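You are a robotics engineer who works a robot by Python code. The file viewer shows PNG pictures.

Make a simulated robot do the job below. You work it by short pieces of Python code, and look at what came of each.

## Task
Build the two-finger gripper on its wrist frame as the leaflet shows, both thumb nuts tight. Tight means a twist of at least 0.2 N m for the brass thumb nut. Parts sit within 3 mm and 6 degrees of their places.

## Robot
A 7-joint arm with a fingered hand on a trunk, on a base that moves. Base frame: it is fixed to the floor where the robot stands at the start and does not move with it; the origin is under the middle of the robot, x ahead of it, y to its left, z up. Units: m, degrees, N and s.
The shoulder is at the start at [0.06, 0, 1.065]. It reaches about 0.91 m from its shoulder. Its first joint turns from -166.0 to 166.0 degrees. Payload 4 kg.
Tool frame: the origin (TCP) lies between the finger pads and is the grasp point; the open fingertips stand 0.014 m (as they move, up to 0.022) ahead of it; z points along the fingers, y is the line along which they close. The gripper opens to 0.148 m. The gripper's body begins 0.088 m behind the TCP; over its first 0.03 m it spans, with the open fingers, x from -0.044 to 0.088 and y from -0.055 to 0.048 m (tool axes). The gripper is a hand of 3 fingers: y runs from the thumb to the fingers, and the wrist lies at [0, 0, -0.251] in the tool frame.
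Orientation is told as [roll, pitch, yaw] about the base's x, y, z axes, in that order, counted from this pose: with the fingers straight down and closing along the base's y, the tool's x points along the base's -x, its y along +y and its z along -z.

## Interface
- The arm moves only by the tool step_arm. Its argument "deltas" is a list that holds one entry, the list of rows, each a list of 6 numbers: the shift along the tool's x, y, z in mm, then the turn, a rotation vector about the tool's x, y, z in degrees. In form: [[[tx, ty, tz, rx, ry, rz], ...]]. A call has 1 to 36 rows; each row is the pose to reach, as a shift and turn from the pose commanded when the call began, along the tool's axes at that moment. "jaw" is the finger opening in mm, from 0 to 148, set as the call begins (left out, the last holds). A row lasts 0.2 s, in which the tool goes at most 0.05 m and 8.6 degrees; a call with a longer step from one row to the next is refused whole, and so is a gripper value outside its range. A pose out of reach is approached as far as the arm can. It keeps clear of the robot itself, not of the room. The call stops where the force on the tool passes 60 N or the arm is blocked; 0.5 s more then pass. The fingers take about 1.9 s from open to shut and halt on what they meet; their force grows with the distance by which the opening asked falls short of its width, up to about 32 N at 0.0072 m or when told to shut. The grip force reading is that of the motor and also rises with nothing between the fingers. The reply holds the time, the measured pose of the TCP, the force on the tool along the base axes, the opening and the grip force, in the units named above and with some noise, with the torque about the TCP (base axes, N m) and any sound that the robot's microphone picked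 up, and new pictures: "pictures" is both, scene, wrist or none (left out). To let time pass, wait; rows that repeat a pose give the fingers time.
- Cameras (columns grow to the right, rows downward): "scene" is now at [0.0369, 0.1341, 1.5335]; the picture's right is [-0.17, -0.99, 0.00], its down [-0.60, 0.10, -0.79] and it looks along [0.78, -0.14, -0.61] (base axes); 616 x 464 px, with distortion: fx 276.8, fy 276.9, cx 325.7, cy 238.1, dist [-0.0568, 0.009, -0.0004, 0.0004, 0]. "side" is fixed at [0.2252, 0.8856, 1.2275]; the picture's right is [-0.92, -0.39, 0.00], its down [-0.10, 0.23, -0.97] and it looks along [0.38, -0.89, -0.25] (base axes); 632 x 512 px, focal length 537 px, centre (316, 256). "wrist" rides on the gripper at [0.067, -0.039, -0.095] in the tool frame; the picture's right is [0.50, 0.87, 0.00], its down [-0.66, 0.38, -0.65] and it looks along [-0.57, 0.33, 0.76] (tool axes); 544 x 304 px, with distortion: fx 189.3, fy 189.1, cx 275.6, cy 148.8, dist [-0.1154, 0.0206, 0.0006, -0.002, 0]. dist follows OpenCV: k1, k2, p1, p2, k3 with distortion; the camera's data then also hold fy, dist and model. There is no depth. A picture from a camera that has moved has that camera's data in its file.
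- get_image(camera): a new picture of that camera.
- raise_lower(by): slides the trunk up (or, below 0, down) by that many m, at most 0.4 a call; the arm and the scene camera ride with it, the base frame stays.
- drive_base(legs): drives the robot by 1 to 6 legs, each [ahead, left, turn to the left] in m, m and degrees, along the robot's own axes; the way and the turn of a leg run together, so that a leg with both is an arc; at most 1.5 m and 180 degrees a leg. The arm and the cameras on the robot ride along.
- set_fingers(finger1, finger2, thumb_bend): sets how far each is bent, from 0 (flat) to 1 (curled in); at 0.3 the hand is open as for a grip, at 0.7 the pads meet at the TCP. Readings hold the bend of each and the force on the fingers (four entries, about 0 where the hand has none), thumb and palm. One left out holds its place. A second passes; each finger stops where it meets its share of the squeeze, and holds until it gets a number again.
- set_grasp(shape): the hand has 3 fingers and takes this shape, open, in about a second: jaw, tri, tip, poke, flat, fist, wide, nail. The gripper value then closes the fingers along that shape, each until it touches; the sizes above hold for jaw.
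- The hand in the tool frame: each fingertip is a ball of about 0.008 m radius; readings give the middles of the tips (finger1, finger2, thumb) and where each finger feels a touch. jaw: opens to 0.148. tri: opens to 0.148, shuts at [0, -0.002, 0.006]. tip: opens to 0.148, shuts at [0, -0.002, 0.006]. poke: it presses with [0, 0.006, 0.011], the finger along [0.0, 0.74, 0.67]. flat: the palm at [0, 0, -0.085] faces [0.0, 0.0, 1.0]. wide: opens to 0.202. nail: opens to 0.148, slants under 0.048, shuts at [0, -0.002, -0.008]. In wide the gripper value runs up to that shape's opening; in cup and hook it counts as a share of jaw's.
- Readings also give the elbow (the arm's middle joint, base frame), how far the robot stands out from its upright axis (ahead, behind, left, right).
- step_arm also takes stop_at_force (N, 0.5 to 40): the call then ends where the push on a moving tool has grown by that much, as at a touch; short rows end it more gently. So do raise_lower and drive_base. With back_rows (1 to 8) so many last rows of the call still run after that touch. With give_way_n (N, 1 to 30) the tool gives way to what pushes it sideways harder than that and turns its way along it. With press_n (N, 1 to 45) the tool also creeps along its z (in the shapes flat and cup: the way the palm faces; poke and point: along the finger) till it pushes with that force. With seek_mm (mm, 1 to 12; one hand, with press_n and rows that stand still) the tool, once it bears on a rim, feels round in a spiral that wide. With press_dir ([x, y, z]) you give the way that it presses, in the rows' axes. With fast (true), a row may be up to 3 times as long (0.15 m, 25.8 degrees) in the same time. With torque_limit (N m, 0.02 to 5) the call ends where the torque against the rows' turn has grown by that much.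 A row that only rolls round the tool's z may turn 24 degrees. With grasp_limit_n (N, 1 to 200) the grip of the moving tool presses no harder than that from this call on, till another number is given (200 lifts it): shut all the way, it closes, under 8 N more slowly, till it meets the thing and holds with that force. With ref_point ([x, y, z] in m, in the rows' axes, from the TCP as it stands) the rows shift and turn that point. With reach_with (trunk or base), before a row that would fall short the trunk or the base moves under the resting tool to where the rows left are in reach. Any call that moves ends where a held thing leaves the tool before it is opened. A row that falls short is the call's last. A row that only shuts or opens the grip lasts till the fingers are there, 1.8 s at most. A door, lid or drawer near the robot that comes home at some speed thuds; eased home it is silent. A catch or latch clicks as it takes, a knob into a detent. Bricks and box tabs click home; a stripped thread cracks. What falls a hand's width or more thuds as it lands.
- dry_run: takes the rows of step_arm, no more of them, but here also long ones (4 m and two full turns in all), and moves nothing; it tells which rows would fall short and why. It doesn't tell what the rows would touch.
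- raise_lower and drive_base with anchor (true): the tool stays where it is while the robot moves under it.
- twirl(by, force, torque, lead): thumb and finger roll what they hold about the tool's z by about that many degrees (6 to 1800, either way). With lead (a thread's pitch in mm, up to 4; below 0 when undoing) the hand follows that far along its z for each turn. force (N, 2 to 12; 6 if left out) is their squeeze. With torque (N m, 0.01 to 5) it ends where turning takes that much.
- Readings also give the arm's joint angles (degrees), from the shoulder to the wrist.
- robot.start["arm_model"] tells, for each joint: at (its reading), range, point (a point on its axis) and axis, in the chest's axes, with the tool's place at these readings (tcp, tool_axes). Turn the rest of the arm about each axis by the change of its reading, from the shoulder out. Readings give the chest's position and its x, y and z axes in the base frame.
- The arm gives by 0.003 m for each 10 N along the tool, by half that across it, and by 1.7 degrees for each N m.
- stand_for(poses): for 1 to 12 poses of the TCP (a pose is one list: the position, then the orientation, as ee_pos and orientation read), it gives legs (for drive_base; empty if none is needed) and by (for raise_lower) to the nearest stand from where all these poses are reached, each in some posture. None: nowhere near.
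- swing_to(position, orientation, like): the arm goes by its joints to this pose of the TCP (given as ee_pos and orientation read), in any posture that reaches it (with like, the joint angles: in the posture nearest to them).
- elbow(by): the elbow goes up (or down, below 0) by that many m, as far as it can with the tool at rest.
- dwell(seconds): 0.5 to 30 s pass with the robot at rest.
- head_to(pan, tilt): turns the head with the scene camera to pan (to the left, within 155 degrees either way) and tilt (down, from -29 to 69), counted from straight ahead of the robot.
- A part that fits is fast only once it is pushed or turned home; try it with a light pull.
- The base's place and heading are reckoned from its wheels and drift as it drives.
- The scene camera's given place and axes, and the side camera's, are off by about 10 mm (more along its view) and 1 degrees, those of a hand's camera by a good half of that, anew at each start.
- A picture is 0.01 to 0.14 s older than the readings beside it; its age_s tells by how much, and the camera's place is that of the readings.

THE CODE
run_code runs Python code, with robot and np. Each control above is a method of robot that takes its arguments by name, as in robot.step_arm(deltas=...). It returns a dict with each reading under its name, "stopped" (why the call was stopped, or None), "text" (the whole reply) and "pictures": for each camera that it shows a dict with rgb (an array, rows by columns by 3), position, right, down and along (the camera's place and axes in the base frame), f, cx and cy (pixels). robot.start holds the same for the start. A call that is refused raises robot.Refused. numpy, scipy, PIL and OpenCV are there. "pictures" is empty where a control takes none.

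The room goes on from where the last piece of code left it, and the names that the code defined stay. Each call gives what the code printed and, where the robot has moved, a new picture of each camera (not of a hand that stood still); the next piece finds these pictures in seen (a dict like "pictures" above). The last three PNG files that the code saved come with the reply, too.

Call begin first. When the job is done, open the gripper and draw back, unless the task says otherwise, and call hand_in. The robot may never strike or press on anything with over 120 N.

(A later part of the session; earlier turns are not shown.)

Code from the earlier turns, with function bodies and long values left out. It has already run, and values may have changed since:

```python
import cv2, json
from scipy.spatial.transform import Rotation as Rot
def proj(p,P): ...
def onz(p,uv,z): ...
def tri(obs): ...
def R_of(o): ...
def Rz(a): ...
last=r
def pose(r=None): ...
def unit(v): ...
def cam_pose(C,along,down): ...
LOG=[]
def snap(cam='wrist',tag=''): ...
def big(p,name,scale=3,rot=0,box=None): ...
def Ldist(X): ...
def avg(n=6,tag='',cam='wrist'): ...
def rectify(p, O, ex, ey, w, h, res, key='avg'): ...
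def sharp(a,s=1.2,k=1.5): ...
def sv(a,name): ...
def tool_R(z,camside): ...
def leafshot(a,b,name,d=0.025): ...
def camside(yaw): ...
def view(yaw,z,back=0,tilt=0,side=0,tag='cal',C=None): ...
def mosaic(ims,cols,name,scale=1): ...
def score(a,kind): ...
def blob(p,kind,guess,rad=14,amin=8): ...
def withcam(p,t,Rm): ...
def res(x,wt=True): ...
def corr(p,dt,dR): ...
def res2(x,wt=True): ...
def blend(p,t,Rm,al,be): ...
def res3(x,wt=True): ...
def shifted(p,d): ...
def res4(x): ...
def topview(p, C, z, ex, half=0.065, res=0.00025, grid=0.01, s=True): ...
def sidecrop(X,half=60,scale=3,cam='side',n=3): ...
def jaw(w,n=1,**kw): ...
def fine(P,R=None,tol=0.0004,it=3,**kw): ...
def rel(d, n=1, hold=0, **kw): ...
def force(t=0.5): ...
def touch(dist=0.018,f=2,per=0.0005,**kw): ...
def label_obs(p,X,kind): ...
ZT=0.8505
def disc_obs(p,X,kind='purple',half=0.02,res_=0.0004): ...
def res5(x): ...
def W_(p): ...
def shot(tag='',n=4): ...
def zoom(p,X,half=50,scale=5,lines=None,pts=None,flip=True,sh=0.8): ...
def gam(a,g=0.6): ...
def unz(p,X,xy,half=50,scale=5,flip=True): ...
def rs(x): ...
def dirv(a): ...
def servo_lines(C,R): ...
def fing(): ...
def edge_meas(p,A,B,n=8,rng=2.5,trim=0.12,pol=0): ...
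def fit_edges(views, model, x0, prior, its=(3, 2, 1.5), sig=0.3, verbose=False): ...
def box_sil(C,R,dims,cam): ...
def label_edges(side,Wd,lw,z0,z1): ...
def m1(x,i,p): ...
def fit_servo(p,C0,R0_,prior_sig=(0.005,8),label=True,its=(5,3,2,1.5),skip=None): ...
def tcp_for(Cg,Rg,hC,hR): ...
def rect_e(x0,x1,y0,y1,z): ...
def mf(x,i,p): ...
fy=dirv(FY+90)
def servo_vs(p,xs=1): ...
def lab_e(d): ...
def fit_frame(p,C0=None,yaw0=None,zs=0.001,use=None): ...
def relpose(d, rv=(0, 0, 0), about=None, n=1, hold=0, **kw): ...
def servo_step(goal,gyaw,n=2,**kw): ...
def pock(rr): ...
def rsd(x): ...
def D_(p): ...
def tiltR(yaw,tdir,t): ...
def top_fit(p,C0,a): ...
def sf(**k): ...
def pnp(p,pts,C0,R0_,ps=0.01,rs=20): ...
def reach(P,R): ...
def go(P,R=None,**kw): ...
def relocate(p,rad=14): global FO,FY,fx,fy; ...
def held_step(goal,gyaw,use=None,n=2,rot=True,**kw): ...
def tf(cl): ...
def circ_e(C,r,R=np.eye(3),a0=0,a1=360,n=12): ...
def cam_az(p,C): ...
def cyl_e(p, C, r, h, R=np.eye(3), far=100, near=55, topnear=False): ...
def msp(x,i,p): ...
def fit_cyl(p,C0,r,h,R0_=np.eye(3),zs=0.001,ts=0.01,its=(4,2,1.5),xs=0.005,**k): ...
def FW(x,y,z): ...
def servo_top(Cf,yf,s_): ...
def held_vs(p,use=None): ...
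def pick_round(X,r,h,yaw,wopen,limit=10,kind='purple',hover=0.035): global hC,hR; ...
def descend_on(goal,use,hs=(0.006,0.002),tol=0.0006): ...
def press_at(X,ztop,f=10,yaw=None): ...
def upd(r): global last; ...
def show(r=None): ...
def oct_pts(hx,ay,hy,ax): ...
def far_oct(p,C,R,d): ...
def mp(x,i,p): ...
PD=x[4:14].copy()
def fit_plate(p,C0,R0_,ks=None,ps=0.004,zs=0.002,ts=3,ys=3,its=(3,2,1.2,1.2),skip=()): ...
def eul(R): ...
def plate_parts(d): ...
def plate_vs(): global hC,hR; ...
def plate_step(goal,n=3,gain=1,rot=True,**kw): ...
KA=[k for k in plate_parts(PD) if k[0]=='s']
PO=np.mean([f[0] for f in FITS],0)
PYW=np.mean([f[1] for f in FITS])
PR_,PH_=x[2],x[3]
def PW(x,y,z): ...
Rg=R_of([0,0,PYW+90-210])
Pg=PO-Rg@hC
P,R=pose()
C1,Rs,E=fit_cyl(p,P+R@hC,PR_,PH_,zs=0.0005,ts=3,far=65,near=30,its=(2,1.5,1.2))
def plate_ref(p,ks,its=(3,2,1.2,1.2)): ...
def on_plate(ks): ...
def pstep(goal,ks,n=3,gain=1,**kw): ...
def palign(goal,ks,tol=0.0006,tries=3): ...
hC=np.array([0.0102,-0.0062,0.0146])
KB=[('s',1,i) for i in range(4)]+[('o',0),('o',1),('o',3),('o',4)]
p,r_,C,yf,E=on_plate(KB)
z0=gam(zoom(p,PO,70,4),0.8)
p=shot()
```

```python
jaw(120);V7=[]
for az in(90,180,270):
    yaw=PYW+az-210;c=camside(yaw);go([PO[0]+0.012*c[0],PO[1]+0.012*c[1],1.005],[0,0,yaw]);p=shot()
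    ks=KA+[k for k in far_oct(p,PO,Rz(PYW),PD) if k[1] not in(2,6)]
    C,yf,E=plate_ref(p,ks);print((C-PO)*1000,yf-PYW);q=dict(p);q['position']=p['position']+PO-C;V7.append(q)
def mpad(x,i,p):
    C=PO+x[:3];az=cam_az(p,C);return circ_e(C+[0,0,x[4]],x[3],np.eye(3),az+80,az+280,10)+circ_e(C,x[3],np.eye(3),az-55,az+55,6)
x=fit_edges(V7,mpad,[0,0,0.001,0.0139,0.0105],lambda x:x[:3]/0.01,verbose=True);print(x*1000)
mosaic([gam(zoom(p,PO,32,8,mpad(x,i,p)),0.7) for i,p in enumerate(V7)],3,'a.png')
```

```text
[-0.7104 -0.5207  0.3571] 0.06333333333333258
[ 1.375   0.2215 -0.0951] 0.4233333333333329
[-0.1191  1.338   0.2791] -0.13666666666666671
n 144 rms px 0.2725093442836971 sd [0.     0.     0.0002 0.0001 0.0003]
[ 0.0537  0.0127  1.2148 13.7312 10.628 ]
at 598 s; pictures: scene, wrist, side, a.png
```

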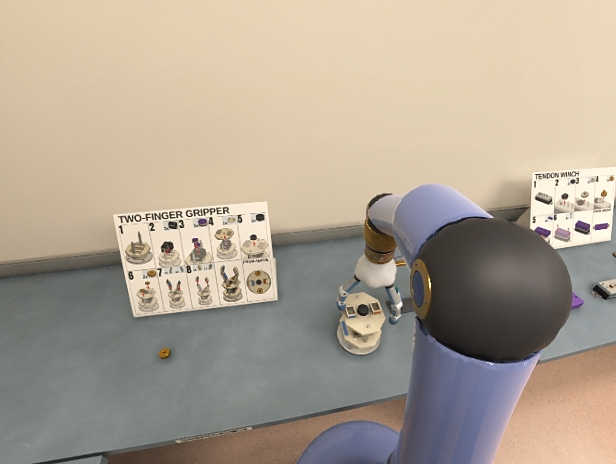

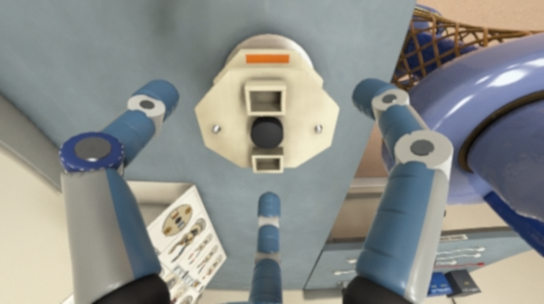

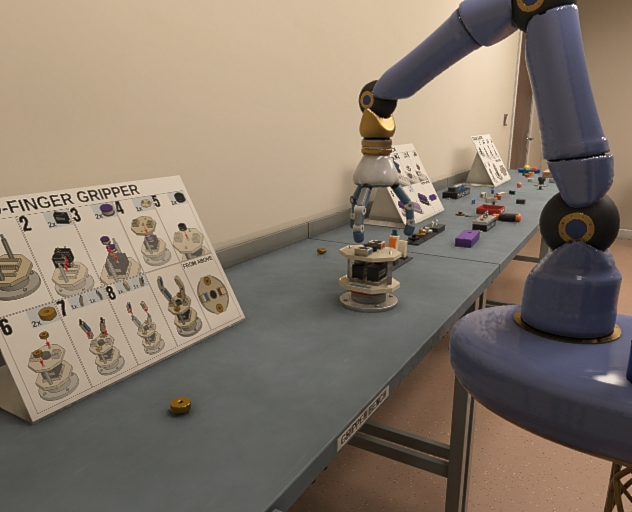

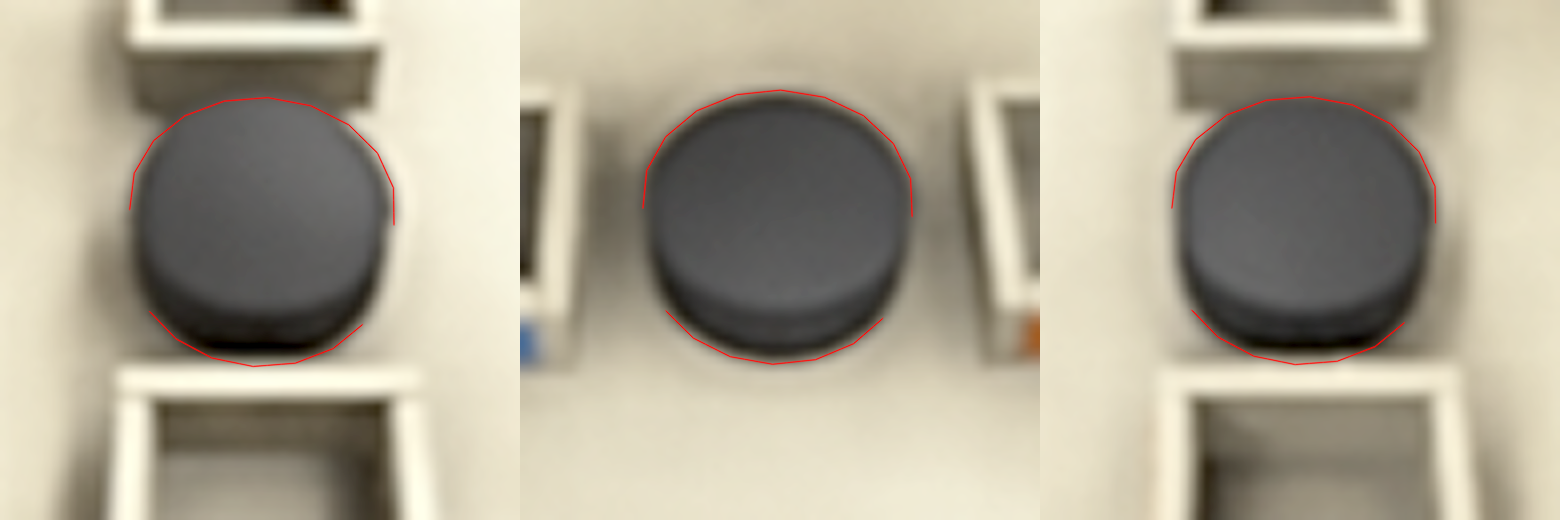

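```python
rel([0,0,0.02],2);jaw(70)
Xn=np.array([0.6355,0.3845,ZT])
go([0.56,0.1,1.02],[0,0,-37]);V8=[]
for yaw in(-20,-110):
    go([Xn[0],Xn[1],0.90],[0,0,yaw]);V8.append(shot());print(last['joint angles'])
c=[onz(p,blob(p,'brass',proj(p,Xn),14),ZT+0.007) for p in V8];print(c);c=np.mean(c,0)
x=fit_edges(V8,msp,[c[0],c[1],0.0137,0.011]+[0]*6,lambda x:x[4:]/0.0008,verbose=True);print(x)
NR,NH=x[2],x[3];Xn=np.array([x[0],x[1],ZT])
mosaic([gam(zoom(p,Xn,35,7,msp(x,i,p)),0.8) for i,p in enumerate(V8)]+[gam(zoom(D_(avg(8,cam='side')),Xn,35,7,sh=0.4),0.6)],3,'a.png')
```

```text
[-50.9, 56.8, -0.7, 51.9, 0.5, 71.2, -28.6]
[-57.1, 57.4, -16.2, 52.7, 14.3, 71.4, 54.5]
[array([0.6361, 0.3792, 0.8575]), array([0.6336, 0.3769, 0.8575])]
n 89 rms px 0.4194625952795261 sd [0.0026 0.0013 0.0002 0.0006 0.0026 0.0013 0.0019 0.0026 0.0013 0.0019]
[ 0.6352  0.3802  0.0129  0.0117  0.002  -0.001  -0.0014 -0.002   0.001
  0.0054]
at 609 s; pictures: scene, wrist, side, a.png
```

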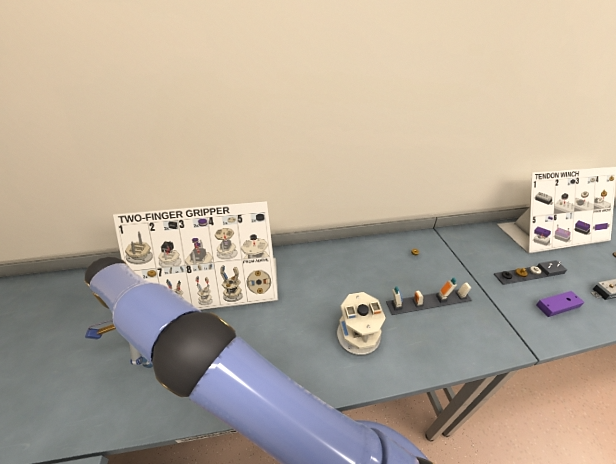

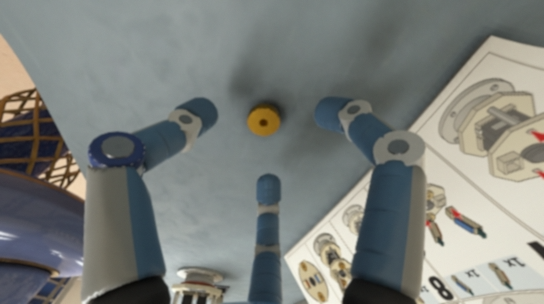

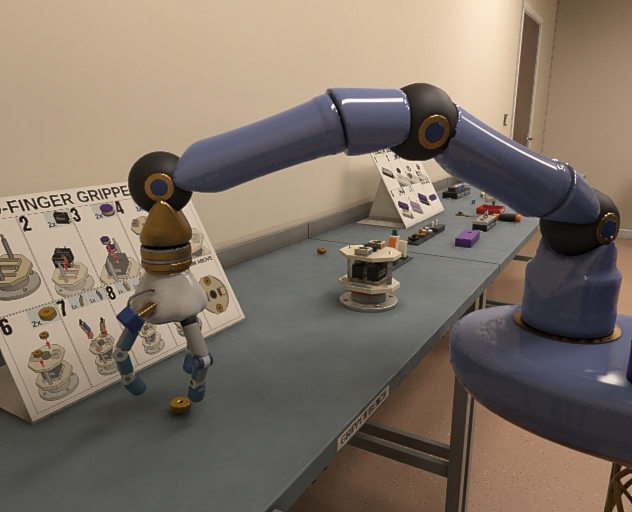

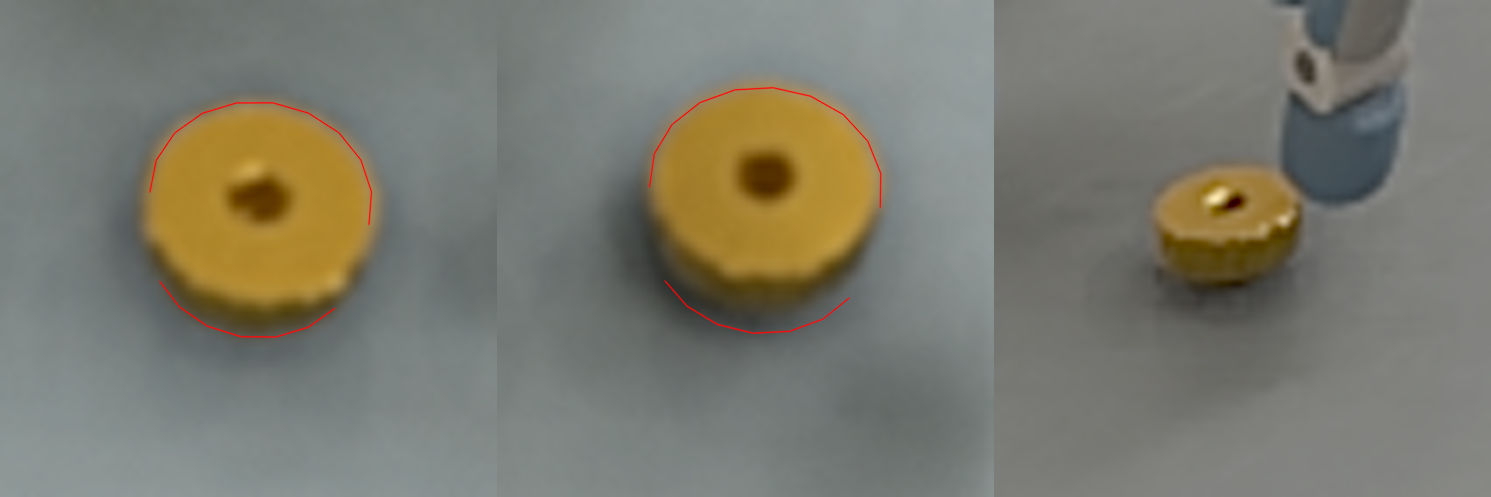

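```python
ps=D_(LOG[-1])
X,e=tri([(V8[0],unz(V8[0],Xn,(258,199),35,7)),(V8[1],unz(V8[1],Xn,(270,176),35,7))]);print(X,e,X[2]-ZT)
def mtop(x,i,p):
    C=x[:3]+x[4+3*i:7+3*i];az=cam_az(p,C);return circ_e(C,x[3],np.eye(3),az+75,az+285,10)+circ_e(C,0.003,n=6)
x=fit_edges(V8,mtop,[X[0],X[1],X[2],0.0138]+[0]*6,lambda x:x[4:]/0.0008,verbose=True);print(x,x[2]-ZT)
Xt=x[:3].copy();NR=x[3]
jaw(44);go([Xt[0],Xt[1],0.877],[0,0,-110],step=0.008,stop_at_force=3)
r=touch(0.014,2,per=0.0005);show();p=shot();P,R=pose()
def fit_nut(p,C0,zs=0.001,ts=0.01,its=(4,2,1.5),far=105,hole=True):
    def PR(x): return C0+x[:3],Rot.from_rotvec([x[3],x[4],0],degrees=True).as_matrix()
    def m(x,i,p):
        C,R=PR(x);az=cam_az(p,C);return circ_e(C,NR,R,az+180-far,az+180+far,10)+(circ_e(C,0.003,R,n=6) if hole else [])
    x=fit_edges([p],m,np.zeros(5),lambda x:np.r_[x[:2]/0.005,x[2]/zs,x[3:]/ts],its=its);return PR(x)+(m(x,0,p),)
C,_,E=fit_nut(p,Xt,zs=0.003);print(C,R.T@(C-P))
mosaic([gam(zoom(p,C,35,10,E),0.7),gam(zoom(D_(avg(16,cam='side')),Xn+[0,0,0.006],35,10,sh=0.4),0.6)],2,'a.png')
```

```text
[0.6332 0.3795 0.8658] [array([ 0., -0.]), array([0. , 0.1])] 0.015287065349153361
n 102 rms px 0.24553989828849157 sd [0.0008 0.0008 0.0015 0.0001 0.0008 0.0008 0.0008 0.0008 0.0008 0.0008]
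[ 0.6329  0.3795  0.8668  0.0127 -0.0004 -0.0004  0.0005  0.0004  0.0004
 -0.0005] 0.01632998985515166
t 618.2 pos [0.6333, 0.379, 0.8651] ori [0.1, -0.1, -110.2] F [0.1, 0.1, 1.4] M [0.04, 0.03, 0.01] w 0.0442 gf 0.0 stop stopped in row 28: the force on the tool changed by as much as was ask
[0.634  0.3813 0.8674] [ 0.0024 -0.0002 -0.0023]
at 618 s; pictures: scene, wrist, side, a.png
```

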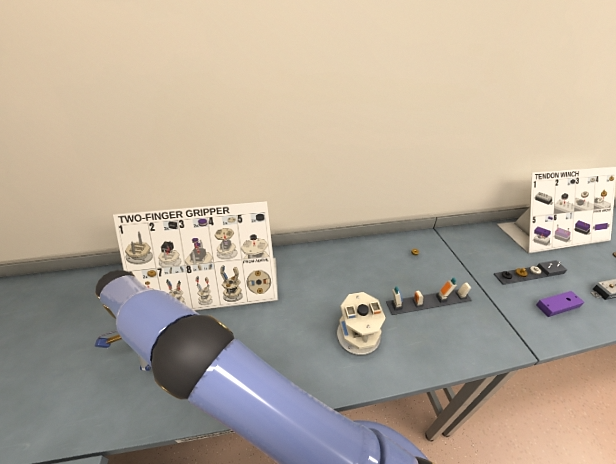

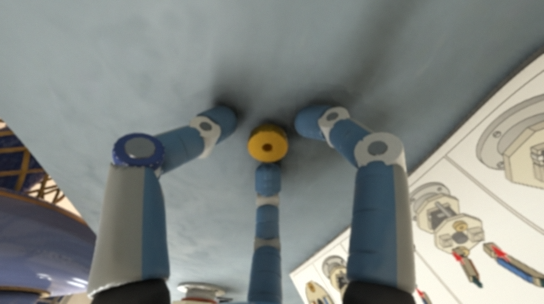

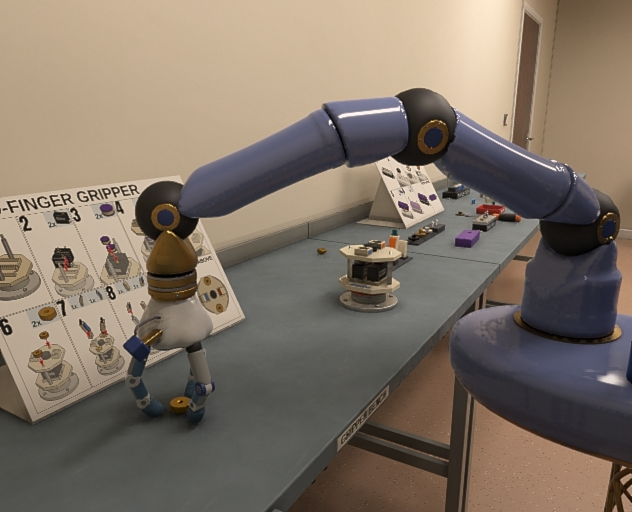

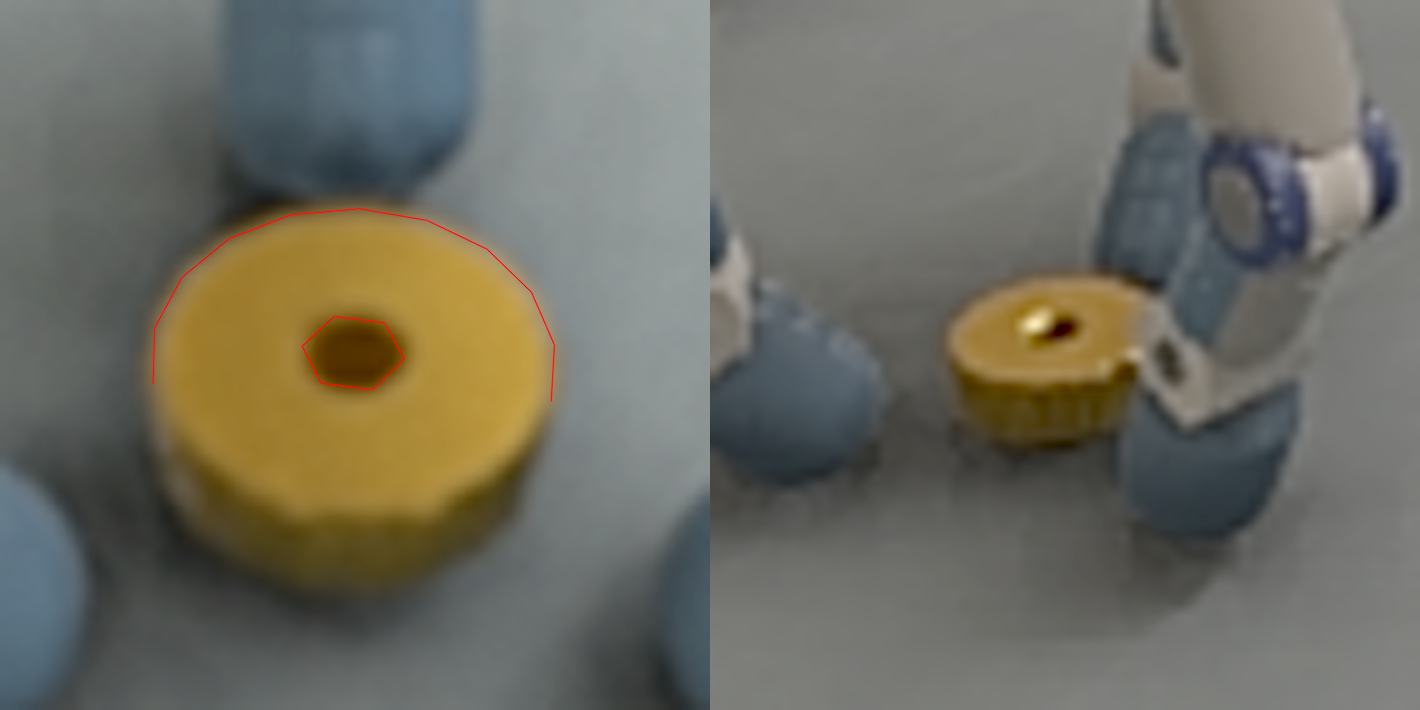

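```python
NR=0.013;NH=0.015
rel([0,0,0.0032]);p=shot();P,R=pose();C,_,E=fit_nut(p,np.array([P[0],P[1],P[2]+0.0002-0.003]),zs=0.002);print(R.T@(C-P))
jaw(33,1,grasp_limit_n=12);jaw(0,2);upd(robot.dwell(seconds=0.5));fing()
rel([0,0,0.008],4);rel([0,0,0.03],3);upd(robot.dwell(seconds=0.5));fing()
p=shot();P,R=pose();C,Rn,E=fit_nut(p,P+R@[0,0,0.003],zs=0.002,ts=3,far=95);print(R.T@(C-P),Rot.from_matrix(Rn).as_rotvec(degrees=True))
mosaic([gam(zoom(p,C,35,10,E),0.7),gam(zoom(D_(avg(16,cam='side')),C,35,10,sh=0.4),0.6)],2,'a.png')
```

```text
[0.0007 0.0006 0.0025]
  w 0.0214 gf 12.4 ff [10.3, 10.6, 0.1, 0.0, 10.9, 0.0] tips [[0.0158, 0.0099, 0.0056], [-0.0163, 0.0099, 0.0055], [0.0001, -0.0171, 0.0057]] touch [[0.0111, 0.0073, 0.0053], [-0.012, 0.0069, 0.0067], [0.0003, -0.0117, 0.0062]] F [0.4, -0.15, -0.18]
  w 0.0214 gf 11.9 ff [10.4, 10.5, 0.1, 0.0, 11.0, 0.0] tips [[0.0158, 0.0099, 0.0056], [-0.0163, 0.0099, 0.0055], [0.0001, -0.0171, 0.0057]] touch [[0.0112, 0.0079, 0.0052], [-0.0123, 0.0074, 0.0062], [0.0003, -0.012, 0.0057]] F [0.27, 0.01, -0.81]
[-0.0012  0.0014  0.0047] [-0.8893 -1.1527  0.    ]
at 624 s; pictures: scene, wrist, side, a.png
```

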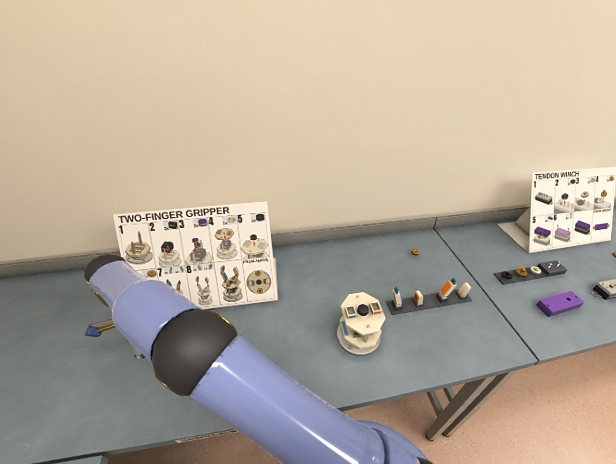

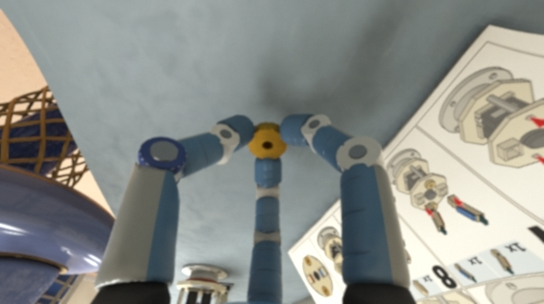

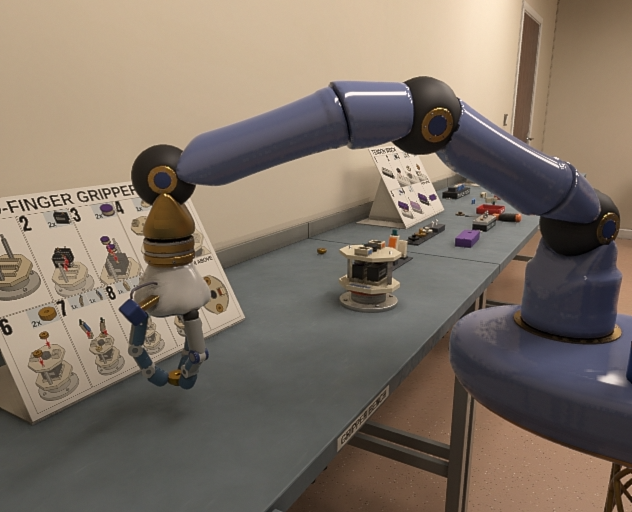

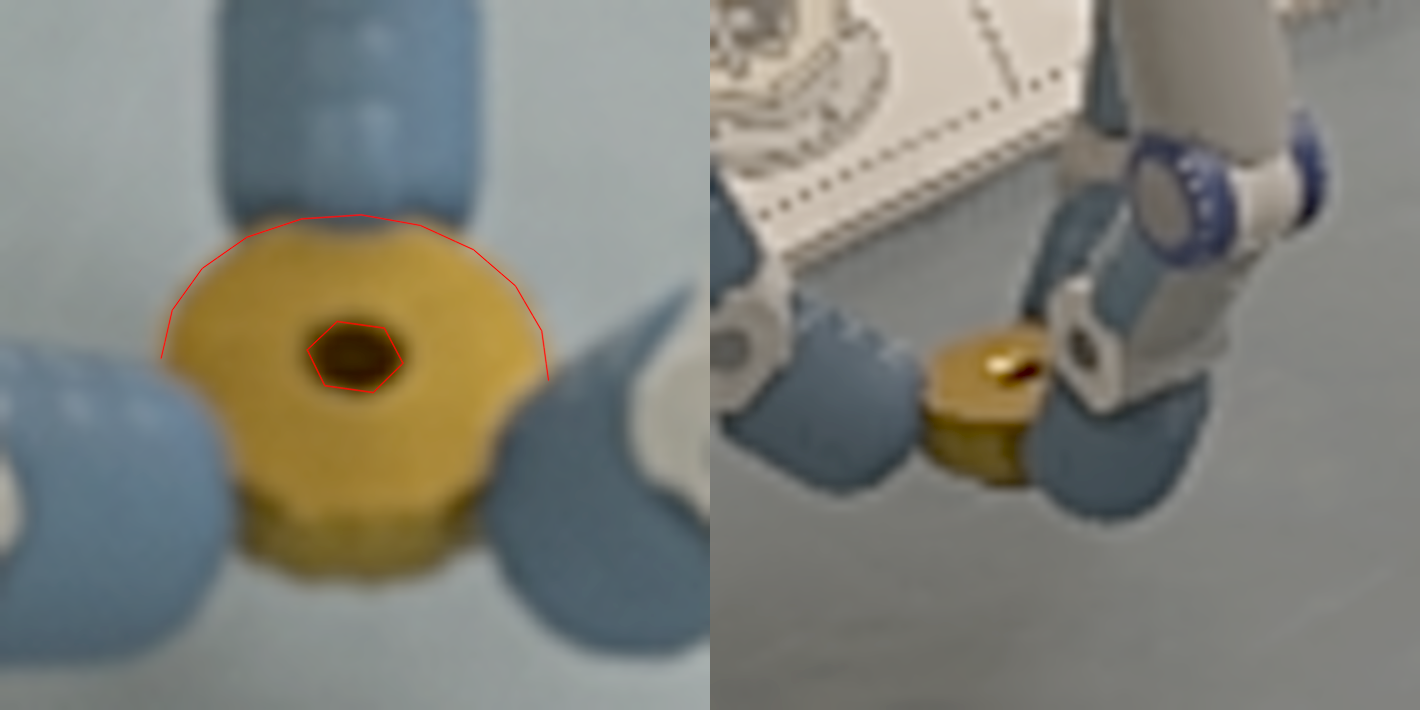

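```python
hC=np.array([0.0,0.0006,0.018]);ST=np.array([0.045,0,0.006])
Rg=R_of([0,0,45]);Pg=PW(*ST)-Rg@hC
P,R=pose();go([P[0]-0.03,P[1]-0.03,1.02],R,step=0.02);go([0.58,0.1,1.03],[0,0,-30],step=0.02);go([Pg[0],Pg[1],1.03],Rg,step=0.02)
go(Pg+[0,0,0.018],Rg,step=0.006,stop_at_force=2);fing();print(last['joint angles'],last['elbow'])
p=shot()
sv(gam(zoom(p,PW(0.02,0,0),90,5,[(PW(*A),PW(*B)) for k,(A,B) in plate_parts(PD).items() if k[0] in('s','o')]+circ_e(PW(*ST),0.0025)),0.8),'a.png')
```

```text
w 0.0214 gf 12.2 ff [10.6, 11.1, 0.1, 0.1, 10.4, 0.0] tips [[0.0158, 0.0099, 0.0056], [-0.0163, 0.0098, 0.0049], [0.0001, -0.0171, 0.0057]] touch [[0.011, 0.0069, 0.0058], [-0.0111, 0.0068, 0.0055], [-0.0002, -0.0122, 0.0056]] F [-0.1, 0.2, 0.2]
[-2.7, 16.1, -9.8, 103.8, 3.5, 60.3, -152.3] [0.2968, -0.0422, 1.3816]
at 633 s; pictures: scene, wrist, side, a.png
```

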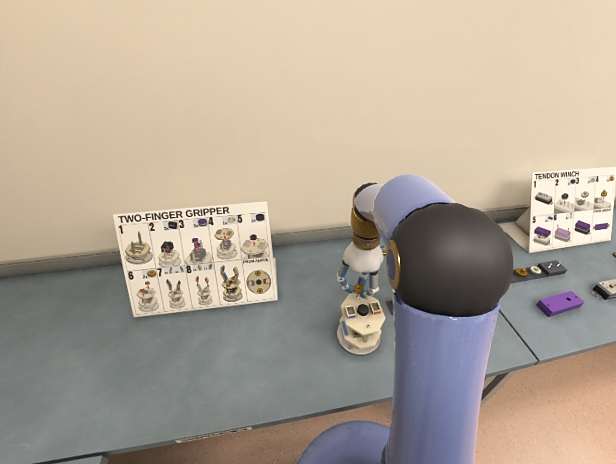

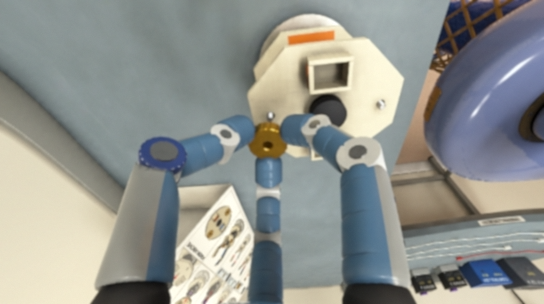

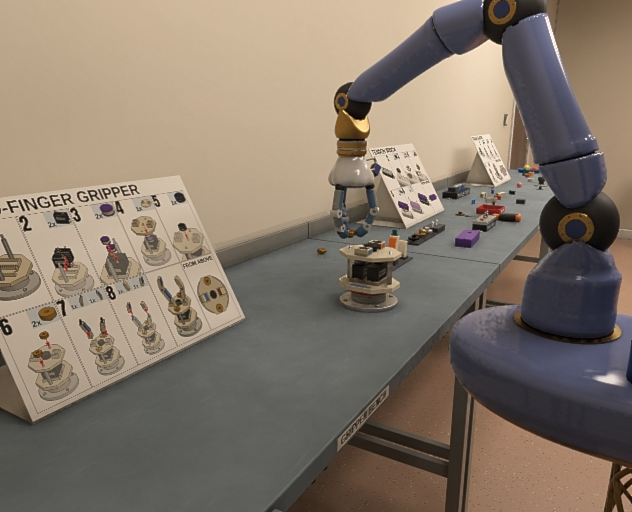

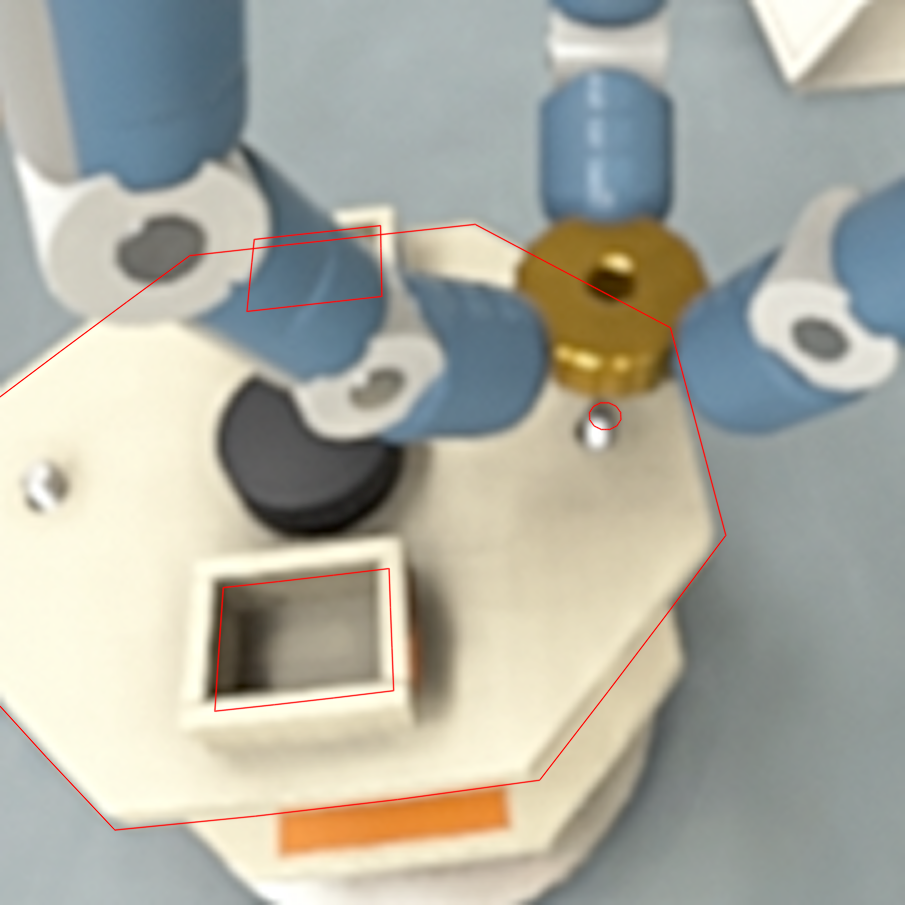

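```python
_pp2=plate_parts
def plate_parts(d):
    E=_pp2(d);o=oct_pts(*d[:4])
    E[('oh',0,-1)]=(o[0],o[0]+(o[1]-o[0])*0.35);E[('oh',4,-1)]=(o[5]+(o[4]-o[5])*0.35,o[5]);return E
KO=[('s',-1,i) for i in range(4)]+[('o',4),('o',5),('oh',0,-1)]
def plate_ref(p,ks,its=(4,2,1.2,1.2)):
    ko=[k for k in ks if k[0]!='s']
    C,Rp,E=fit_plate(p,PO,Rz(PYW),ks=ko,ps=0.002,zs=0.001,ts=0.15,ys=0.5,its=(4,2))
    C,Rp,E=fit_plate(p,C,Rz(PYW),ks=ks,ps=0.003,zs=0.0015,ts=0.15,ys=1,its=(2,1.5,1.2,1.2));return C,eul(Rp)[0],E
p,r_,C,yf,E=on_plate(KO)
st=lambda s_:[(C+Rz(yf)@A,C+Rz(yf)@B) for A,B in circ_e(np.array([s_*0.045,0,0.006]),0.0025)+circ_e(np.array([s_*0.045,0,0]),0.003)]
mosaic([gam(zoom(p,PW(0.0,0,0),90,4,E),0.8),gam(zoom(p,PW(0.045,0,0.01),22,16,st(1)),0.8)[:724,:724] if False else cv2.resize(gam(zoom(p,PW(0.045,0,0.01),22,16,st(1)),0.8),(724,724))],2,'a.png')
```

```text
held on plate [46.83 -0.44 23.66] by tcp [45.5  0.9 22.8]
at 633 s; pictures: a.png
```

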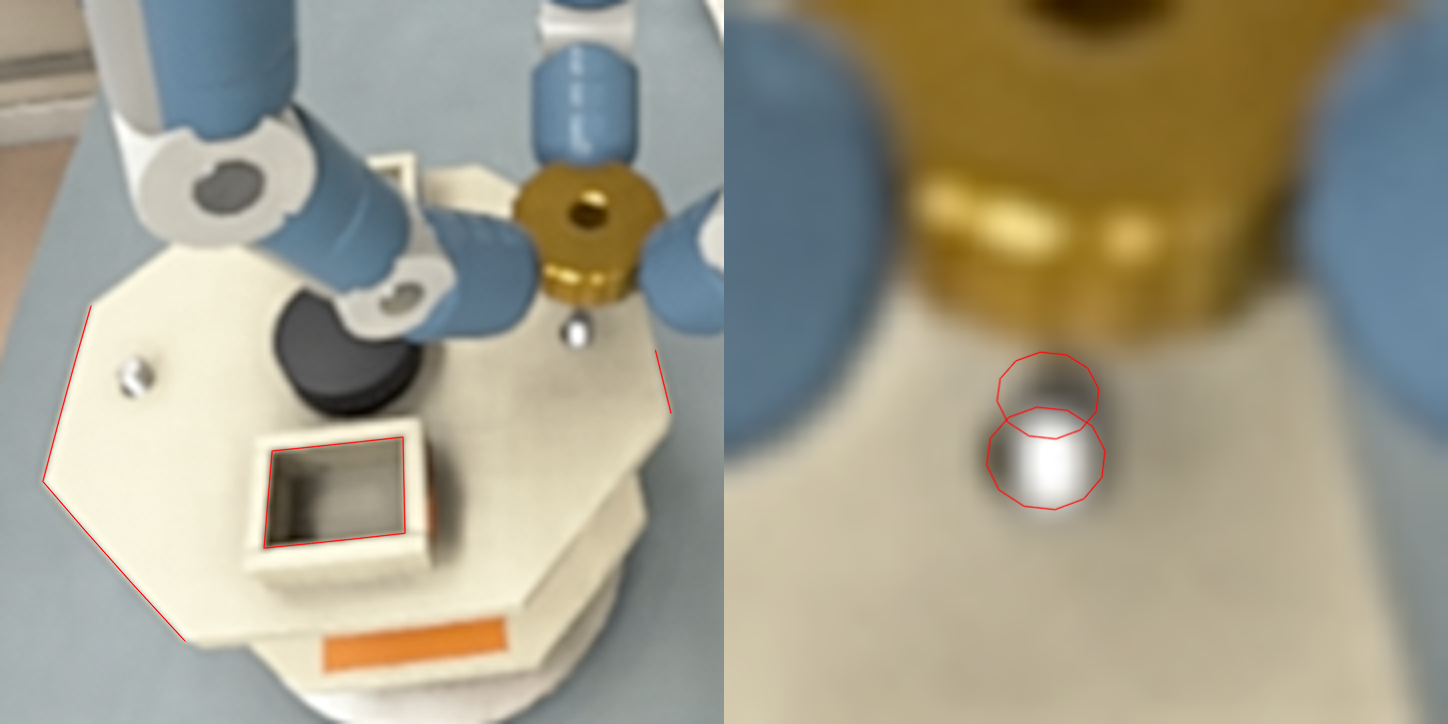

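```python
ST=np.array([0.0453,0,0.006])
pstep(ST+[0,0,0.007],KO,n=4,stop_at_force=2);pstep(ST+[0,0,0.003],KO,n=3,stop_at_force=2);palign(ST+[0,0,0.003],KO,tol=0.0005,tries=4)
r=touch(0.008,2,per=0.0003);show();p,r_,C,yf,E=on_plate(KO);print(force());fing()
mosaic([gam(zoom(p,PW(0.02,0,0),90,4,E),0.8),gam(zoom(D_(avg(8,cam='side')),PW(0.045,0,0.01),22,16,sh=0.4),0.7)[:720,:720] if False else cv2.resize(gam(zoom(D_(avg(8,cam='side')),PW(0.03,0,0.01),36,10,sh=0.4),0.7),(724,724))],2,'a.png')
```

```text
held on plate [46.8  -0.4  23.59] by tcp [45.5  0.9 22.8]
held on plate [43.97 -0.19 11.3 ] by tcp [42.7  1.1 11. ]
held on plate [46.47  0.75 10.26] by tcp [46.4  1.7 10. ]
held on plate [45.82  0.26  9.51] by tcp [45.8  1.9  8.9]
held on plate [44.95  0.17 10.05] by tcp [43.7  2.3  8.7]
t 640.7 pos [0.5812, -0.1285, 0.9832] ori [0.0, -0.4, 44.9] F [-0.9, 0.1, 0.7] M [0.0, -0.01, -0.03] w 0.0224 gf 11.8 stop stopped in row 18: the force on the tool changed by as much as was ask
held on plate [45.06  0.92  5.3 ] by tcp [43.9  2.4  4.9]
[0.05 0.   1.22]
  w 0.0224 gf 11.9 ff [11.5, 11.2, 0.1, 0.0, 11.3, 0.0] tips [[0.0158, 0.0099, 0.0056], [-0.0163, 0.0098, 0.0049], [0.0001, -0.0171, 0.0057]] touch [[0.012, 0.0069, 0.0048], [-0.0105, 0.0076, 0.0049], [-0.0006, -0.0119, 0.0056]] F [0.05, 0.0, 1.22]
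at 641 s; pictures: scene, wrist, side, a.png
```

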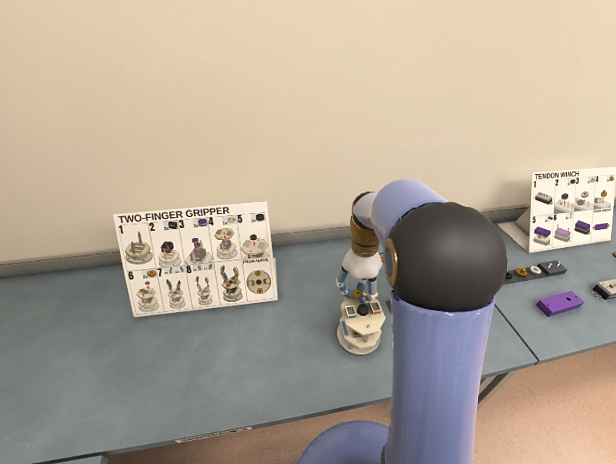

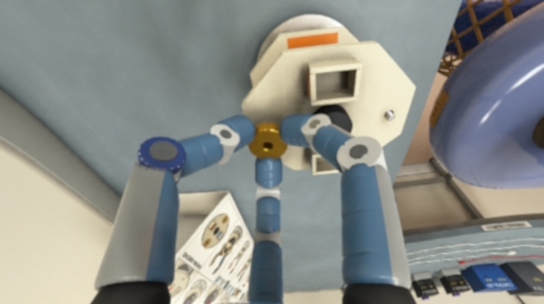

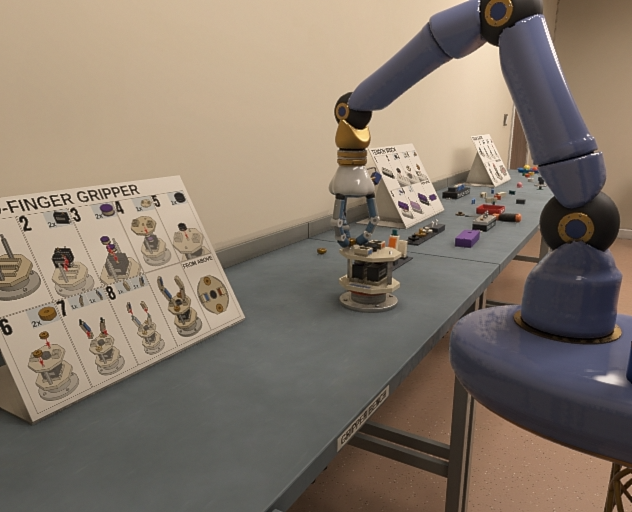

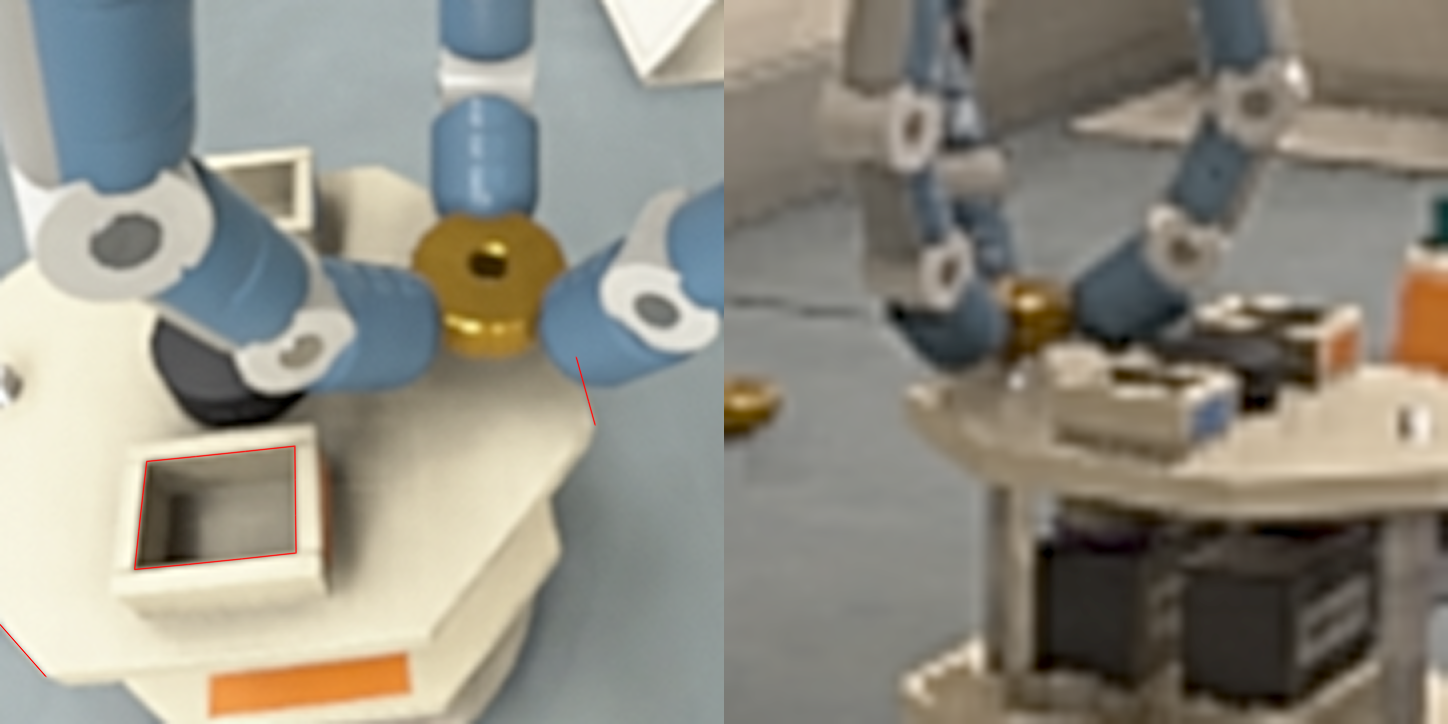

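```python
rel(-0.0006*fy);print(force());p,r_,C,yf,E=on_plate(KO)
def turn(deg,per=12,dz=0,hold=0,**kw):
    n=int(np.ceil(abs(deg)/per))
    rows=[[0,0,dz*(i+1)/n,0,0,deg*(i+1)/n] for i in range(n)]+[[0,0,dz,0,0,deg]]*hold
    return upd(robot.step_arm(deltas=[rows],**kw))
def stat():
    P,R=pose();print('  yaw',last['orientation'],'bottom',np.round(Rz(PYW).T@(P+R@hC-PO)*1000,1),'F',last.get('mean force',last['ft_force']),'M',last['moment'],'ff',last['finger forces'],'j7',last['joint angles'][6],(last['stopped'] or '')[:90])
for k in range(2):
    r=turn(85,press_n=3,torque_limit=0.15,ref_point=[0,0.0006,0]);stat()
    if r['stopped']: break
print(r['text'])
p,r_,C,yf,E=on_plate(KB)
mosaic([gam(zoom(p,PW(0.02,0,0),90,4,E),0.8),cv2.resize(gam(zoom(D_(avg(8,cam='side')),PW(0.03,0,0.01),36,10,sh=0.4),0.7),(724,724))],2,'a.png')
```

```text
[ 0.72 -0.23 -0.58]
held on plate [45.17 -0.15  5.95] by tcp [44.3  1.   5.4]
  yaw [0.2, -0.2, -40.4] bottom [43.2  1.   2.9] F [3.0, -1.7, 2.6] M [0.03, 0.0, 0.05] ff [9.7, 12.4, 0.0, 0.1, 11.4, 0.0] j7 -70.9 
  yaw [0.2, 0.2, -125.6] bottom [43.1  0.5  2.7] F [3.3, -0.9, 3.8] M [-0.01, -0.04, 0.06] ff [11.6, 11.4, 0.1, 0.0, 10.3, 0.0] j7 9.5 
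time_s: 646.5
ee_pos: [0.5793, -0.1294, 0.981]
orientation: [0.2, 0.2, -125.6]
ft_force: [3.3, -0.9, 3.8]
moment: [-0.01, -0.04, 0.06]
grip_width: 0.0223
grip_force: 12.0
shape: jaw
bend: [0.65, 0.65, 0.64]
finger forces: [11.6, 11.4, 0.1, 0.0, 10.3, 0.0]
fingertips: [[0.017, 0.0098, 0.0049], [-0.0158, 0.0099, 0.0051], [0.0, -0.0176, 0.0053]]
touch: [[0.01, 0.0069, 0.0057], [-0.0112, 0.0077, 0.0047], [0.0003, -0.0113, 0.0053]]
joint angles: [-23.4, 19.8, -34.9, 106.3, 13.5, 57.7, 9.5]
elbow: [0.3142, -0.0121, 1.3729]
joints allow a turn about the tool's z of: [200.0, -190.0]
trunk travel left (down, up): [-0.502, 0.088]
robot x, y, heading: [0.1104, -0.0108, -9.0]
stands out: [0.539, 0.335, 0.324, 0.28]
chest position: [0.1103, -0.0139, 1.0669]
chest axes: [[0.9876, -0.1573, -0.0001], [0.1573, 0.9876, 0.0], [0.0001, 0.0, 1.0]]
head pan, tilt: [-9.9, 37.7]
held on plate [43.17 -1.29  0.28] by tcp [43.1  0.5  2.7]
at 646 s; pictures: scene, wrist, side, a.png
```

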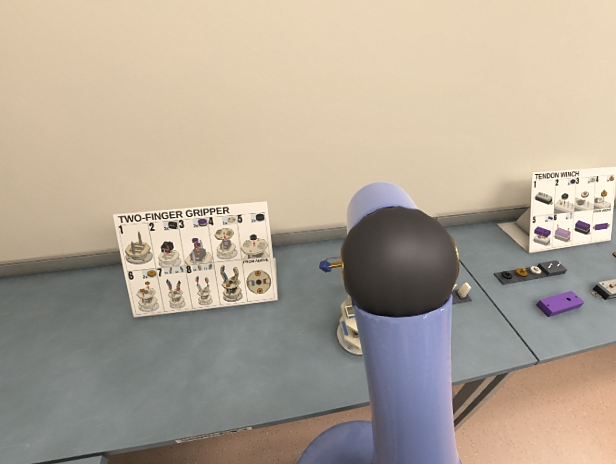

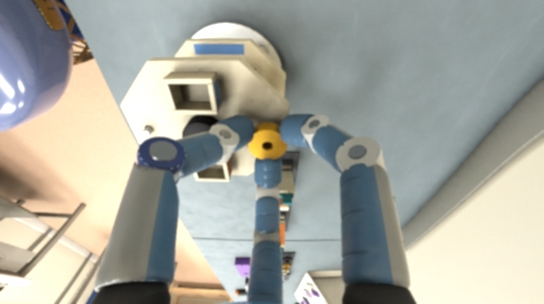

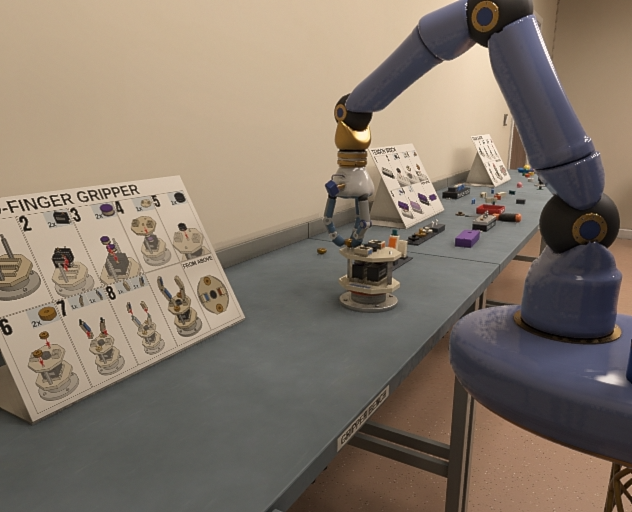

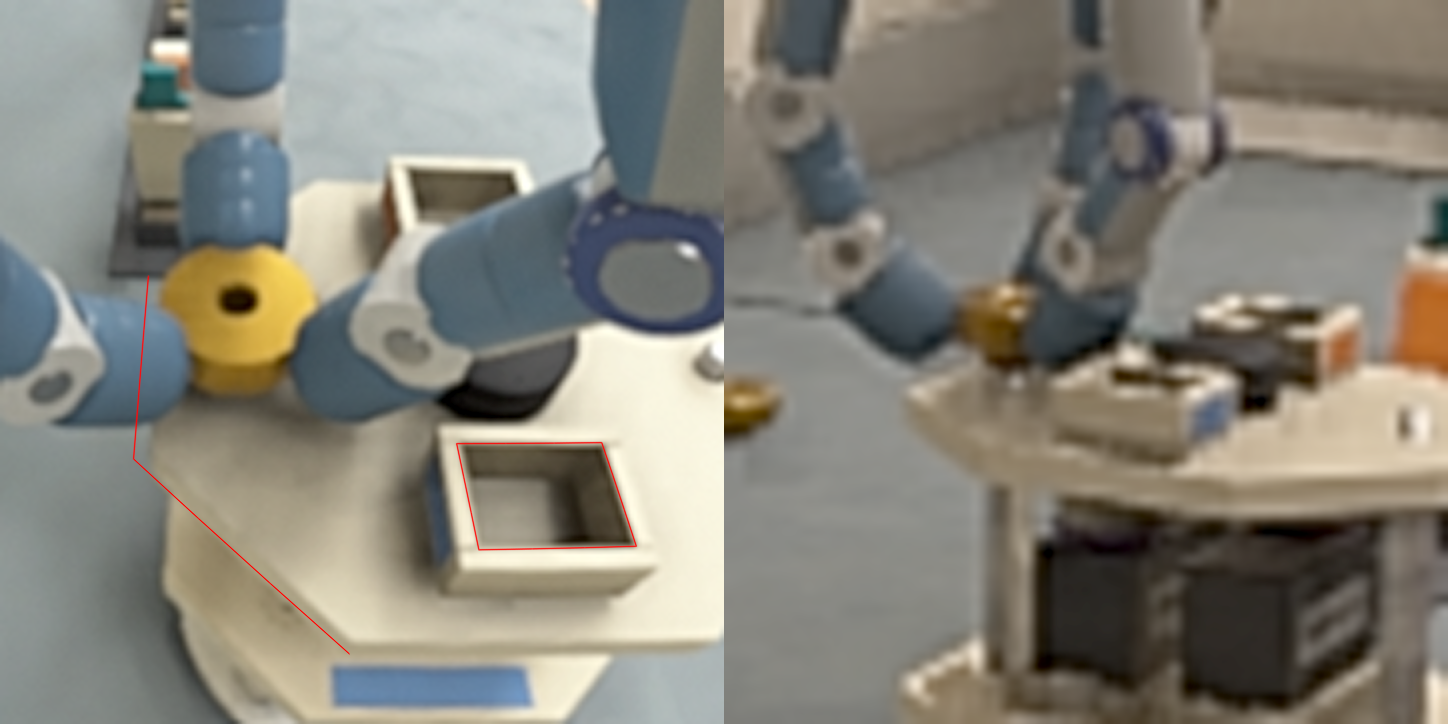

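```python
def ease(k=0.00018,fz=None):
    F=force();d=F*k;d[2]=0 if fz is None else (F[2]-fz)*0.0003
    if np.linalg.norm(d)>0.0002: rel(d)
    return F
print(ease());print(force(),last['moment'])
for k in range(2):
    r=turn(78,press_n=3,torque_limit=0.15,ref_point=[0,0.0006,0]);stat()
    if r['stopped']: break
    print(ease())
print(force(),last['moment'])
for k in range(4):
    rel([0,0,0.0006]);print('pull',force());stat()
    if last['mean force'][2]<-2.5: break
p=shot();P,R=pose()
mosaic([gam(zoom(p,PW(0.02,0,0),90,4),0.8),cv2.resize(gam(zoom(D_(avg(8,cam='side')),PW(0.03,0,0.01),36,10,sh=0.4),0.7),(724,724))],2,'a.png')
```

```text
[ 2.77 -1.3   3.27]
[ 2.99 -1.33  3.61] [-0.02, 0.02, 0.02]
  yaw [-0.1, 0.1, 156.5] bottom [42.5  0.4  2.4] F [1.3, -0.7, 1.7] M [0.01, 0.03, 0.03] ff [10.6, 10.9, 0.1, 0.0, 12.1, 0.0] j7 81.0 
[ 1.   -0.52  1.4 ]
  yaw [-0.2, -0.3, 78.7] bottom [43.5  0.7  2.3] F [2.2, 0.2, 4.0] M [0.0, -0.01, 0.01] ff [9.9, 11.0, 0.1, 0.0, 13.4, 0.0] j7 148.7 
[0.82 0.23 3.05]
[ 1.13 -0.05  2.95] [0.03, 0.0, 0.03]
pull [ 1.27 -0.54  1.34]
  yaw [-0.3, -0.3, 78.8] bottom [43.6  0.7  2.5] F [1.27, -0.54, 1.34] M [0.01, -0.02, 0.04] ff [9.7, 11.0, 0.1, 0.1, 13.1, 0.0] j7 148.7 
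pull [ 0.51 -0.57 -1.27]
  yaw [-0.2, -0.3, 78.8] bottom [44.2  0.3  3.4] F [0.51, -0.57, -1.27] M [0.0, 0.05, 0.02] ff [9.9, 10.5, 0.0, 0.0, 11.9, 0.0] j7 148.7 
pull [ 0.07  0.2  -1.75]
  yaw [-0.2, -0.3, 78.8] bottom [44.3  0.3  3.5] F [0.07, 0.2, -1.75] M [0.02, 0.02, 0.04] ff [10.2, 10.8, 0.0, 0.0, 11.5, 0.0] j7 148.7 
pull [-0.95 -0.1  -4.79]
  yaw [-0.2, -0.3, 78.8] bottom [44.4  0.3  3.8] F [-0.95, -0.1, -4.79] M [0.01, 0.03, 0.04] ff [10.2, 10.7, 0.0, 0.0, 11.0, 0.0] j7 148.8
at 657 s; pictures: scene, wrist, side, a.png
```

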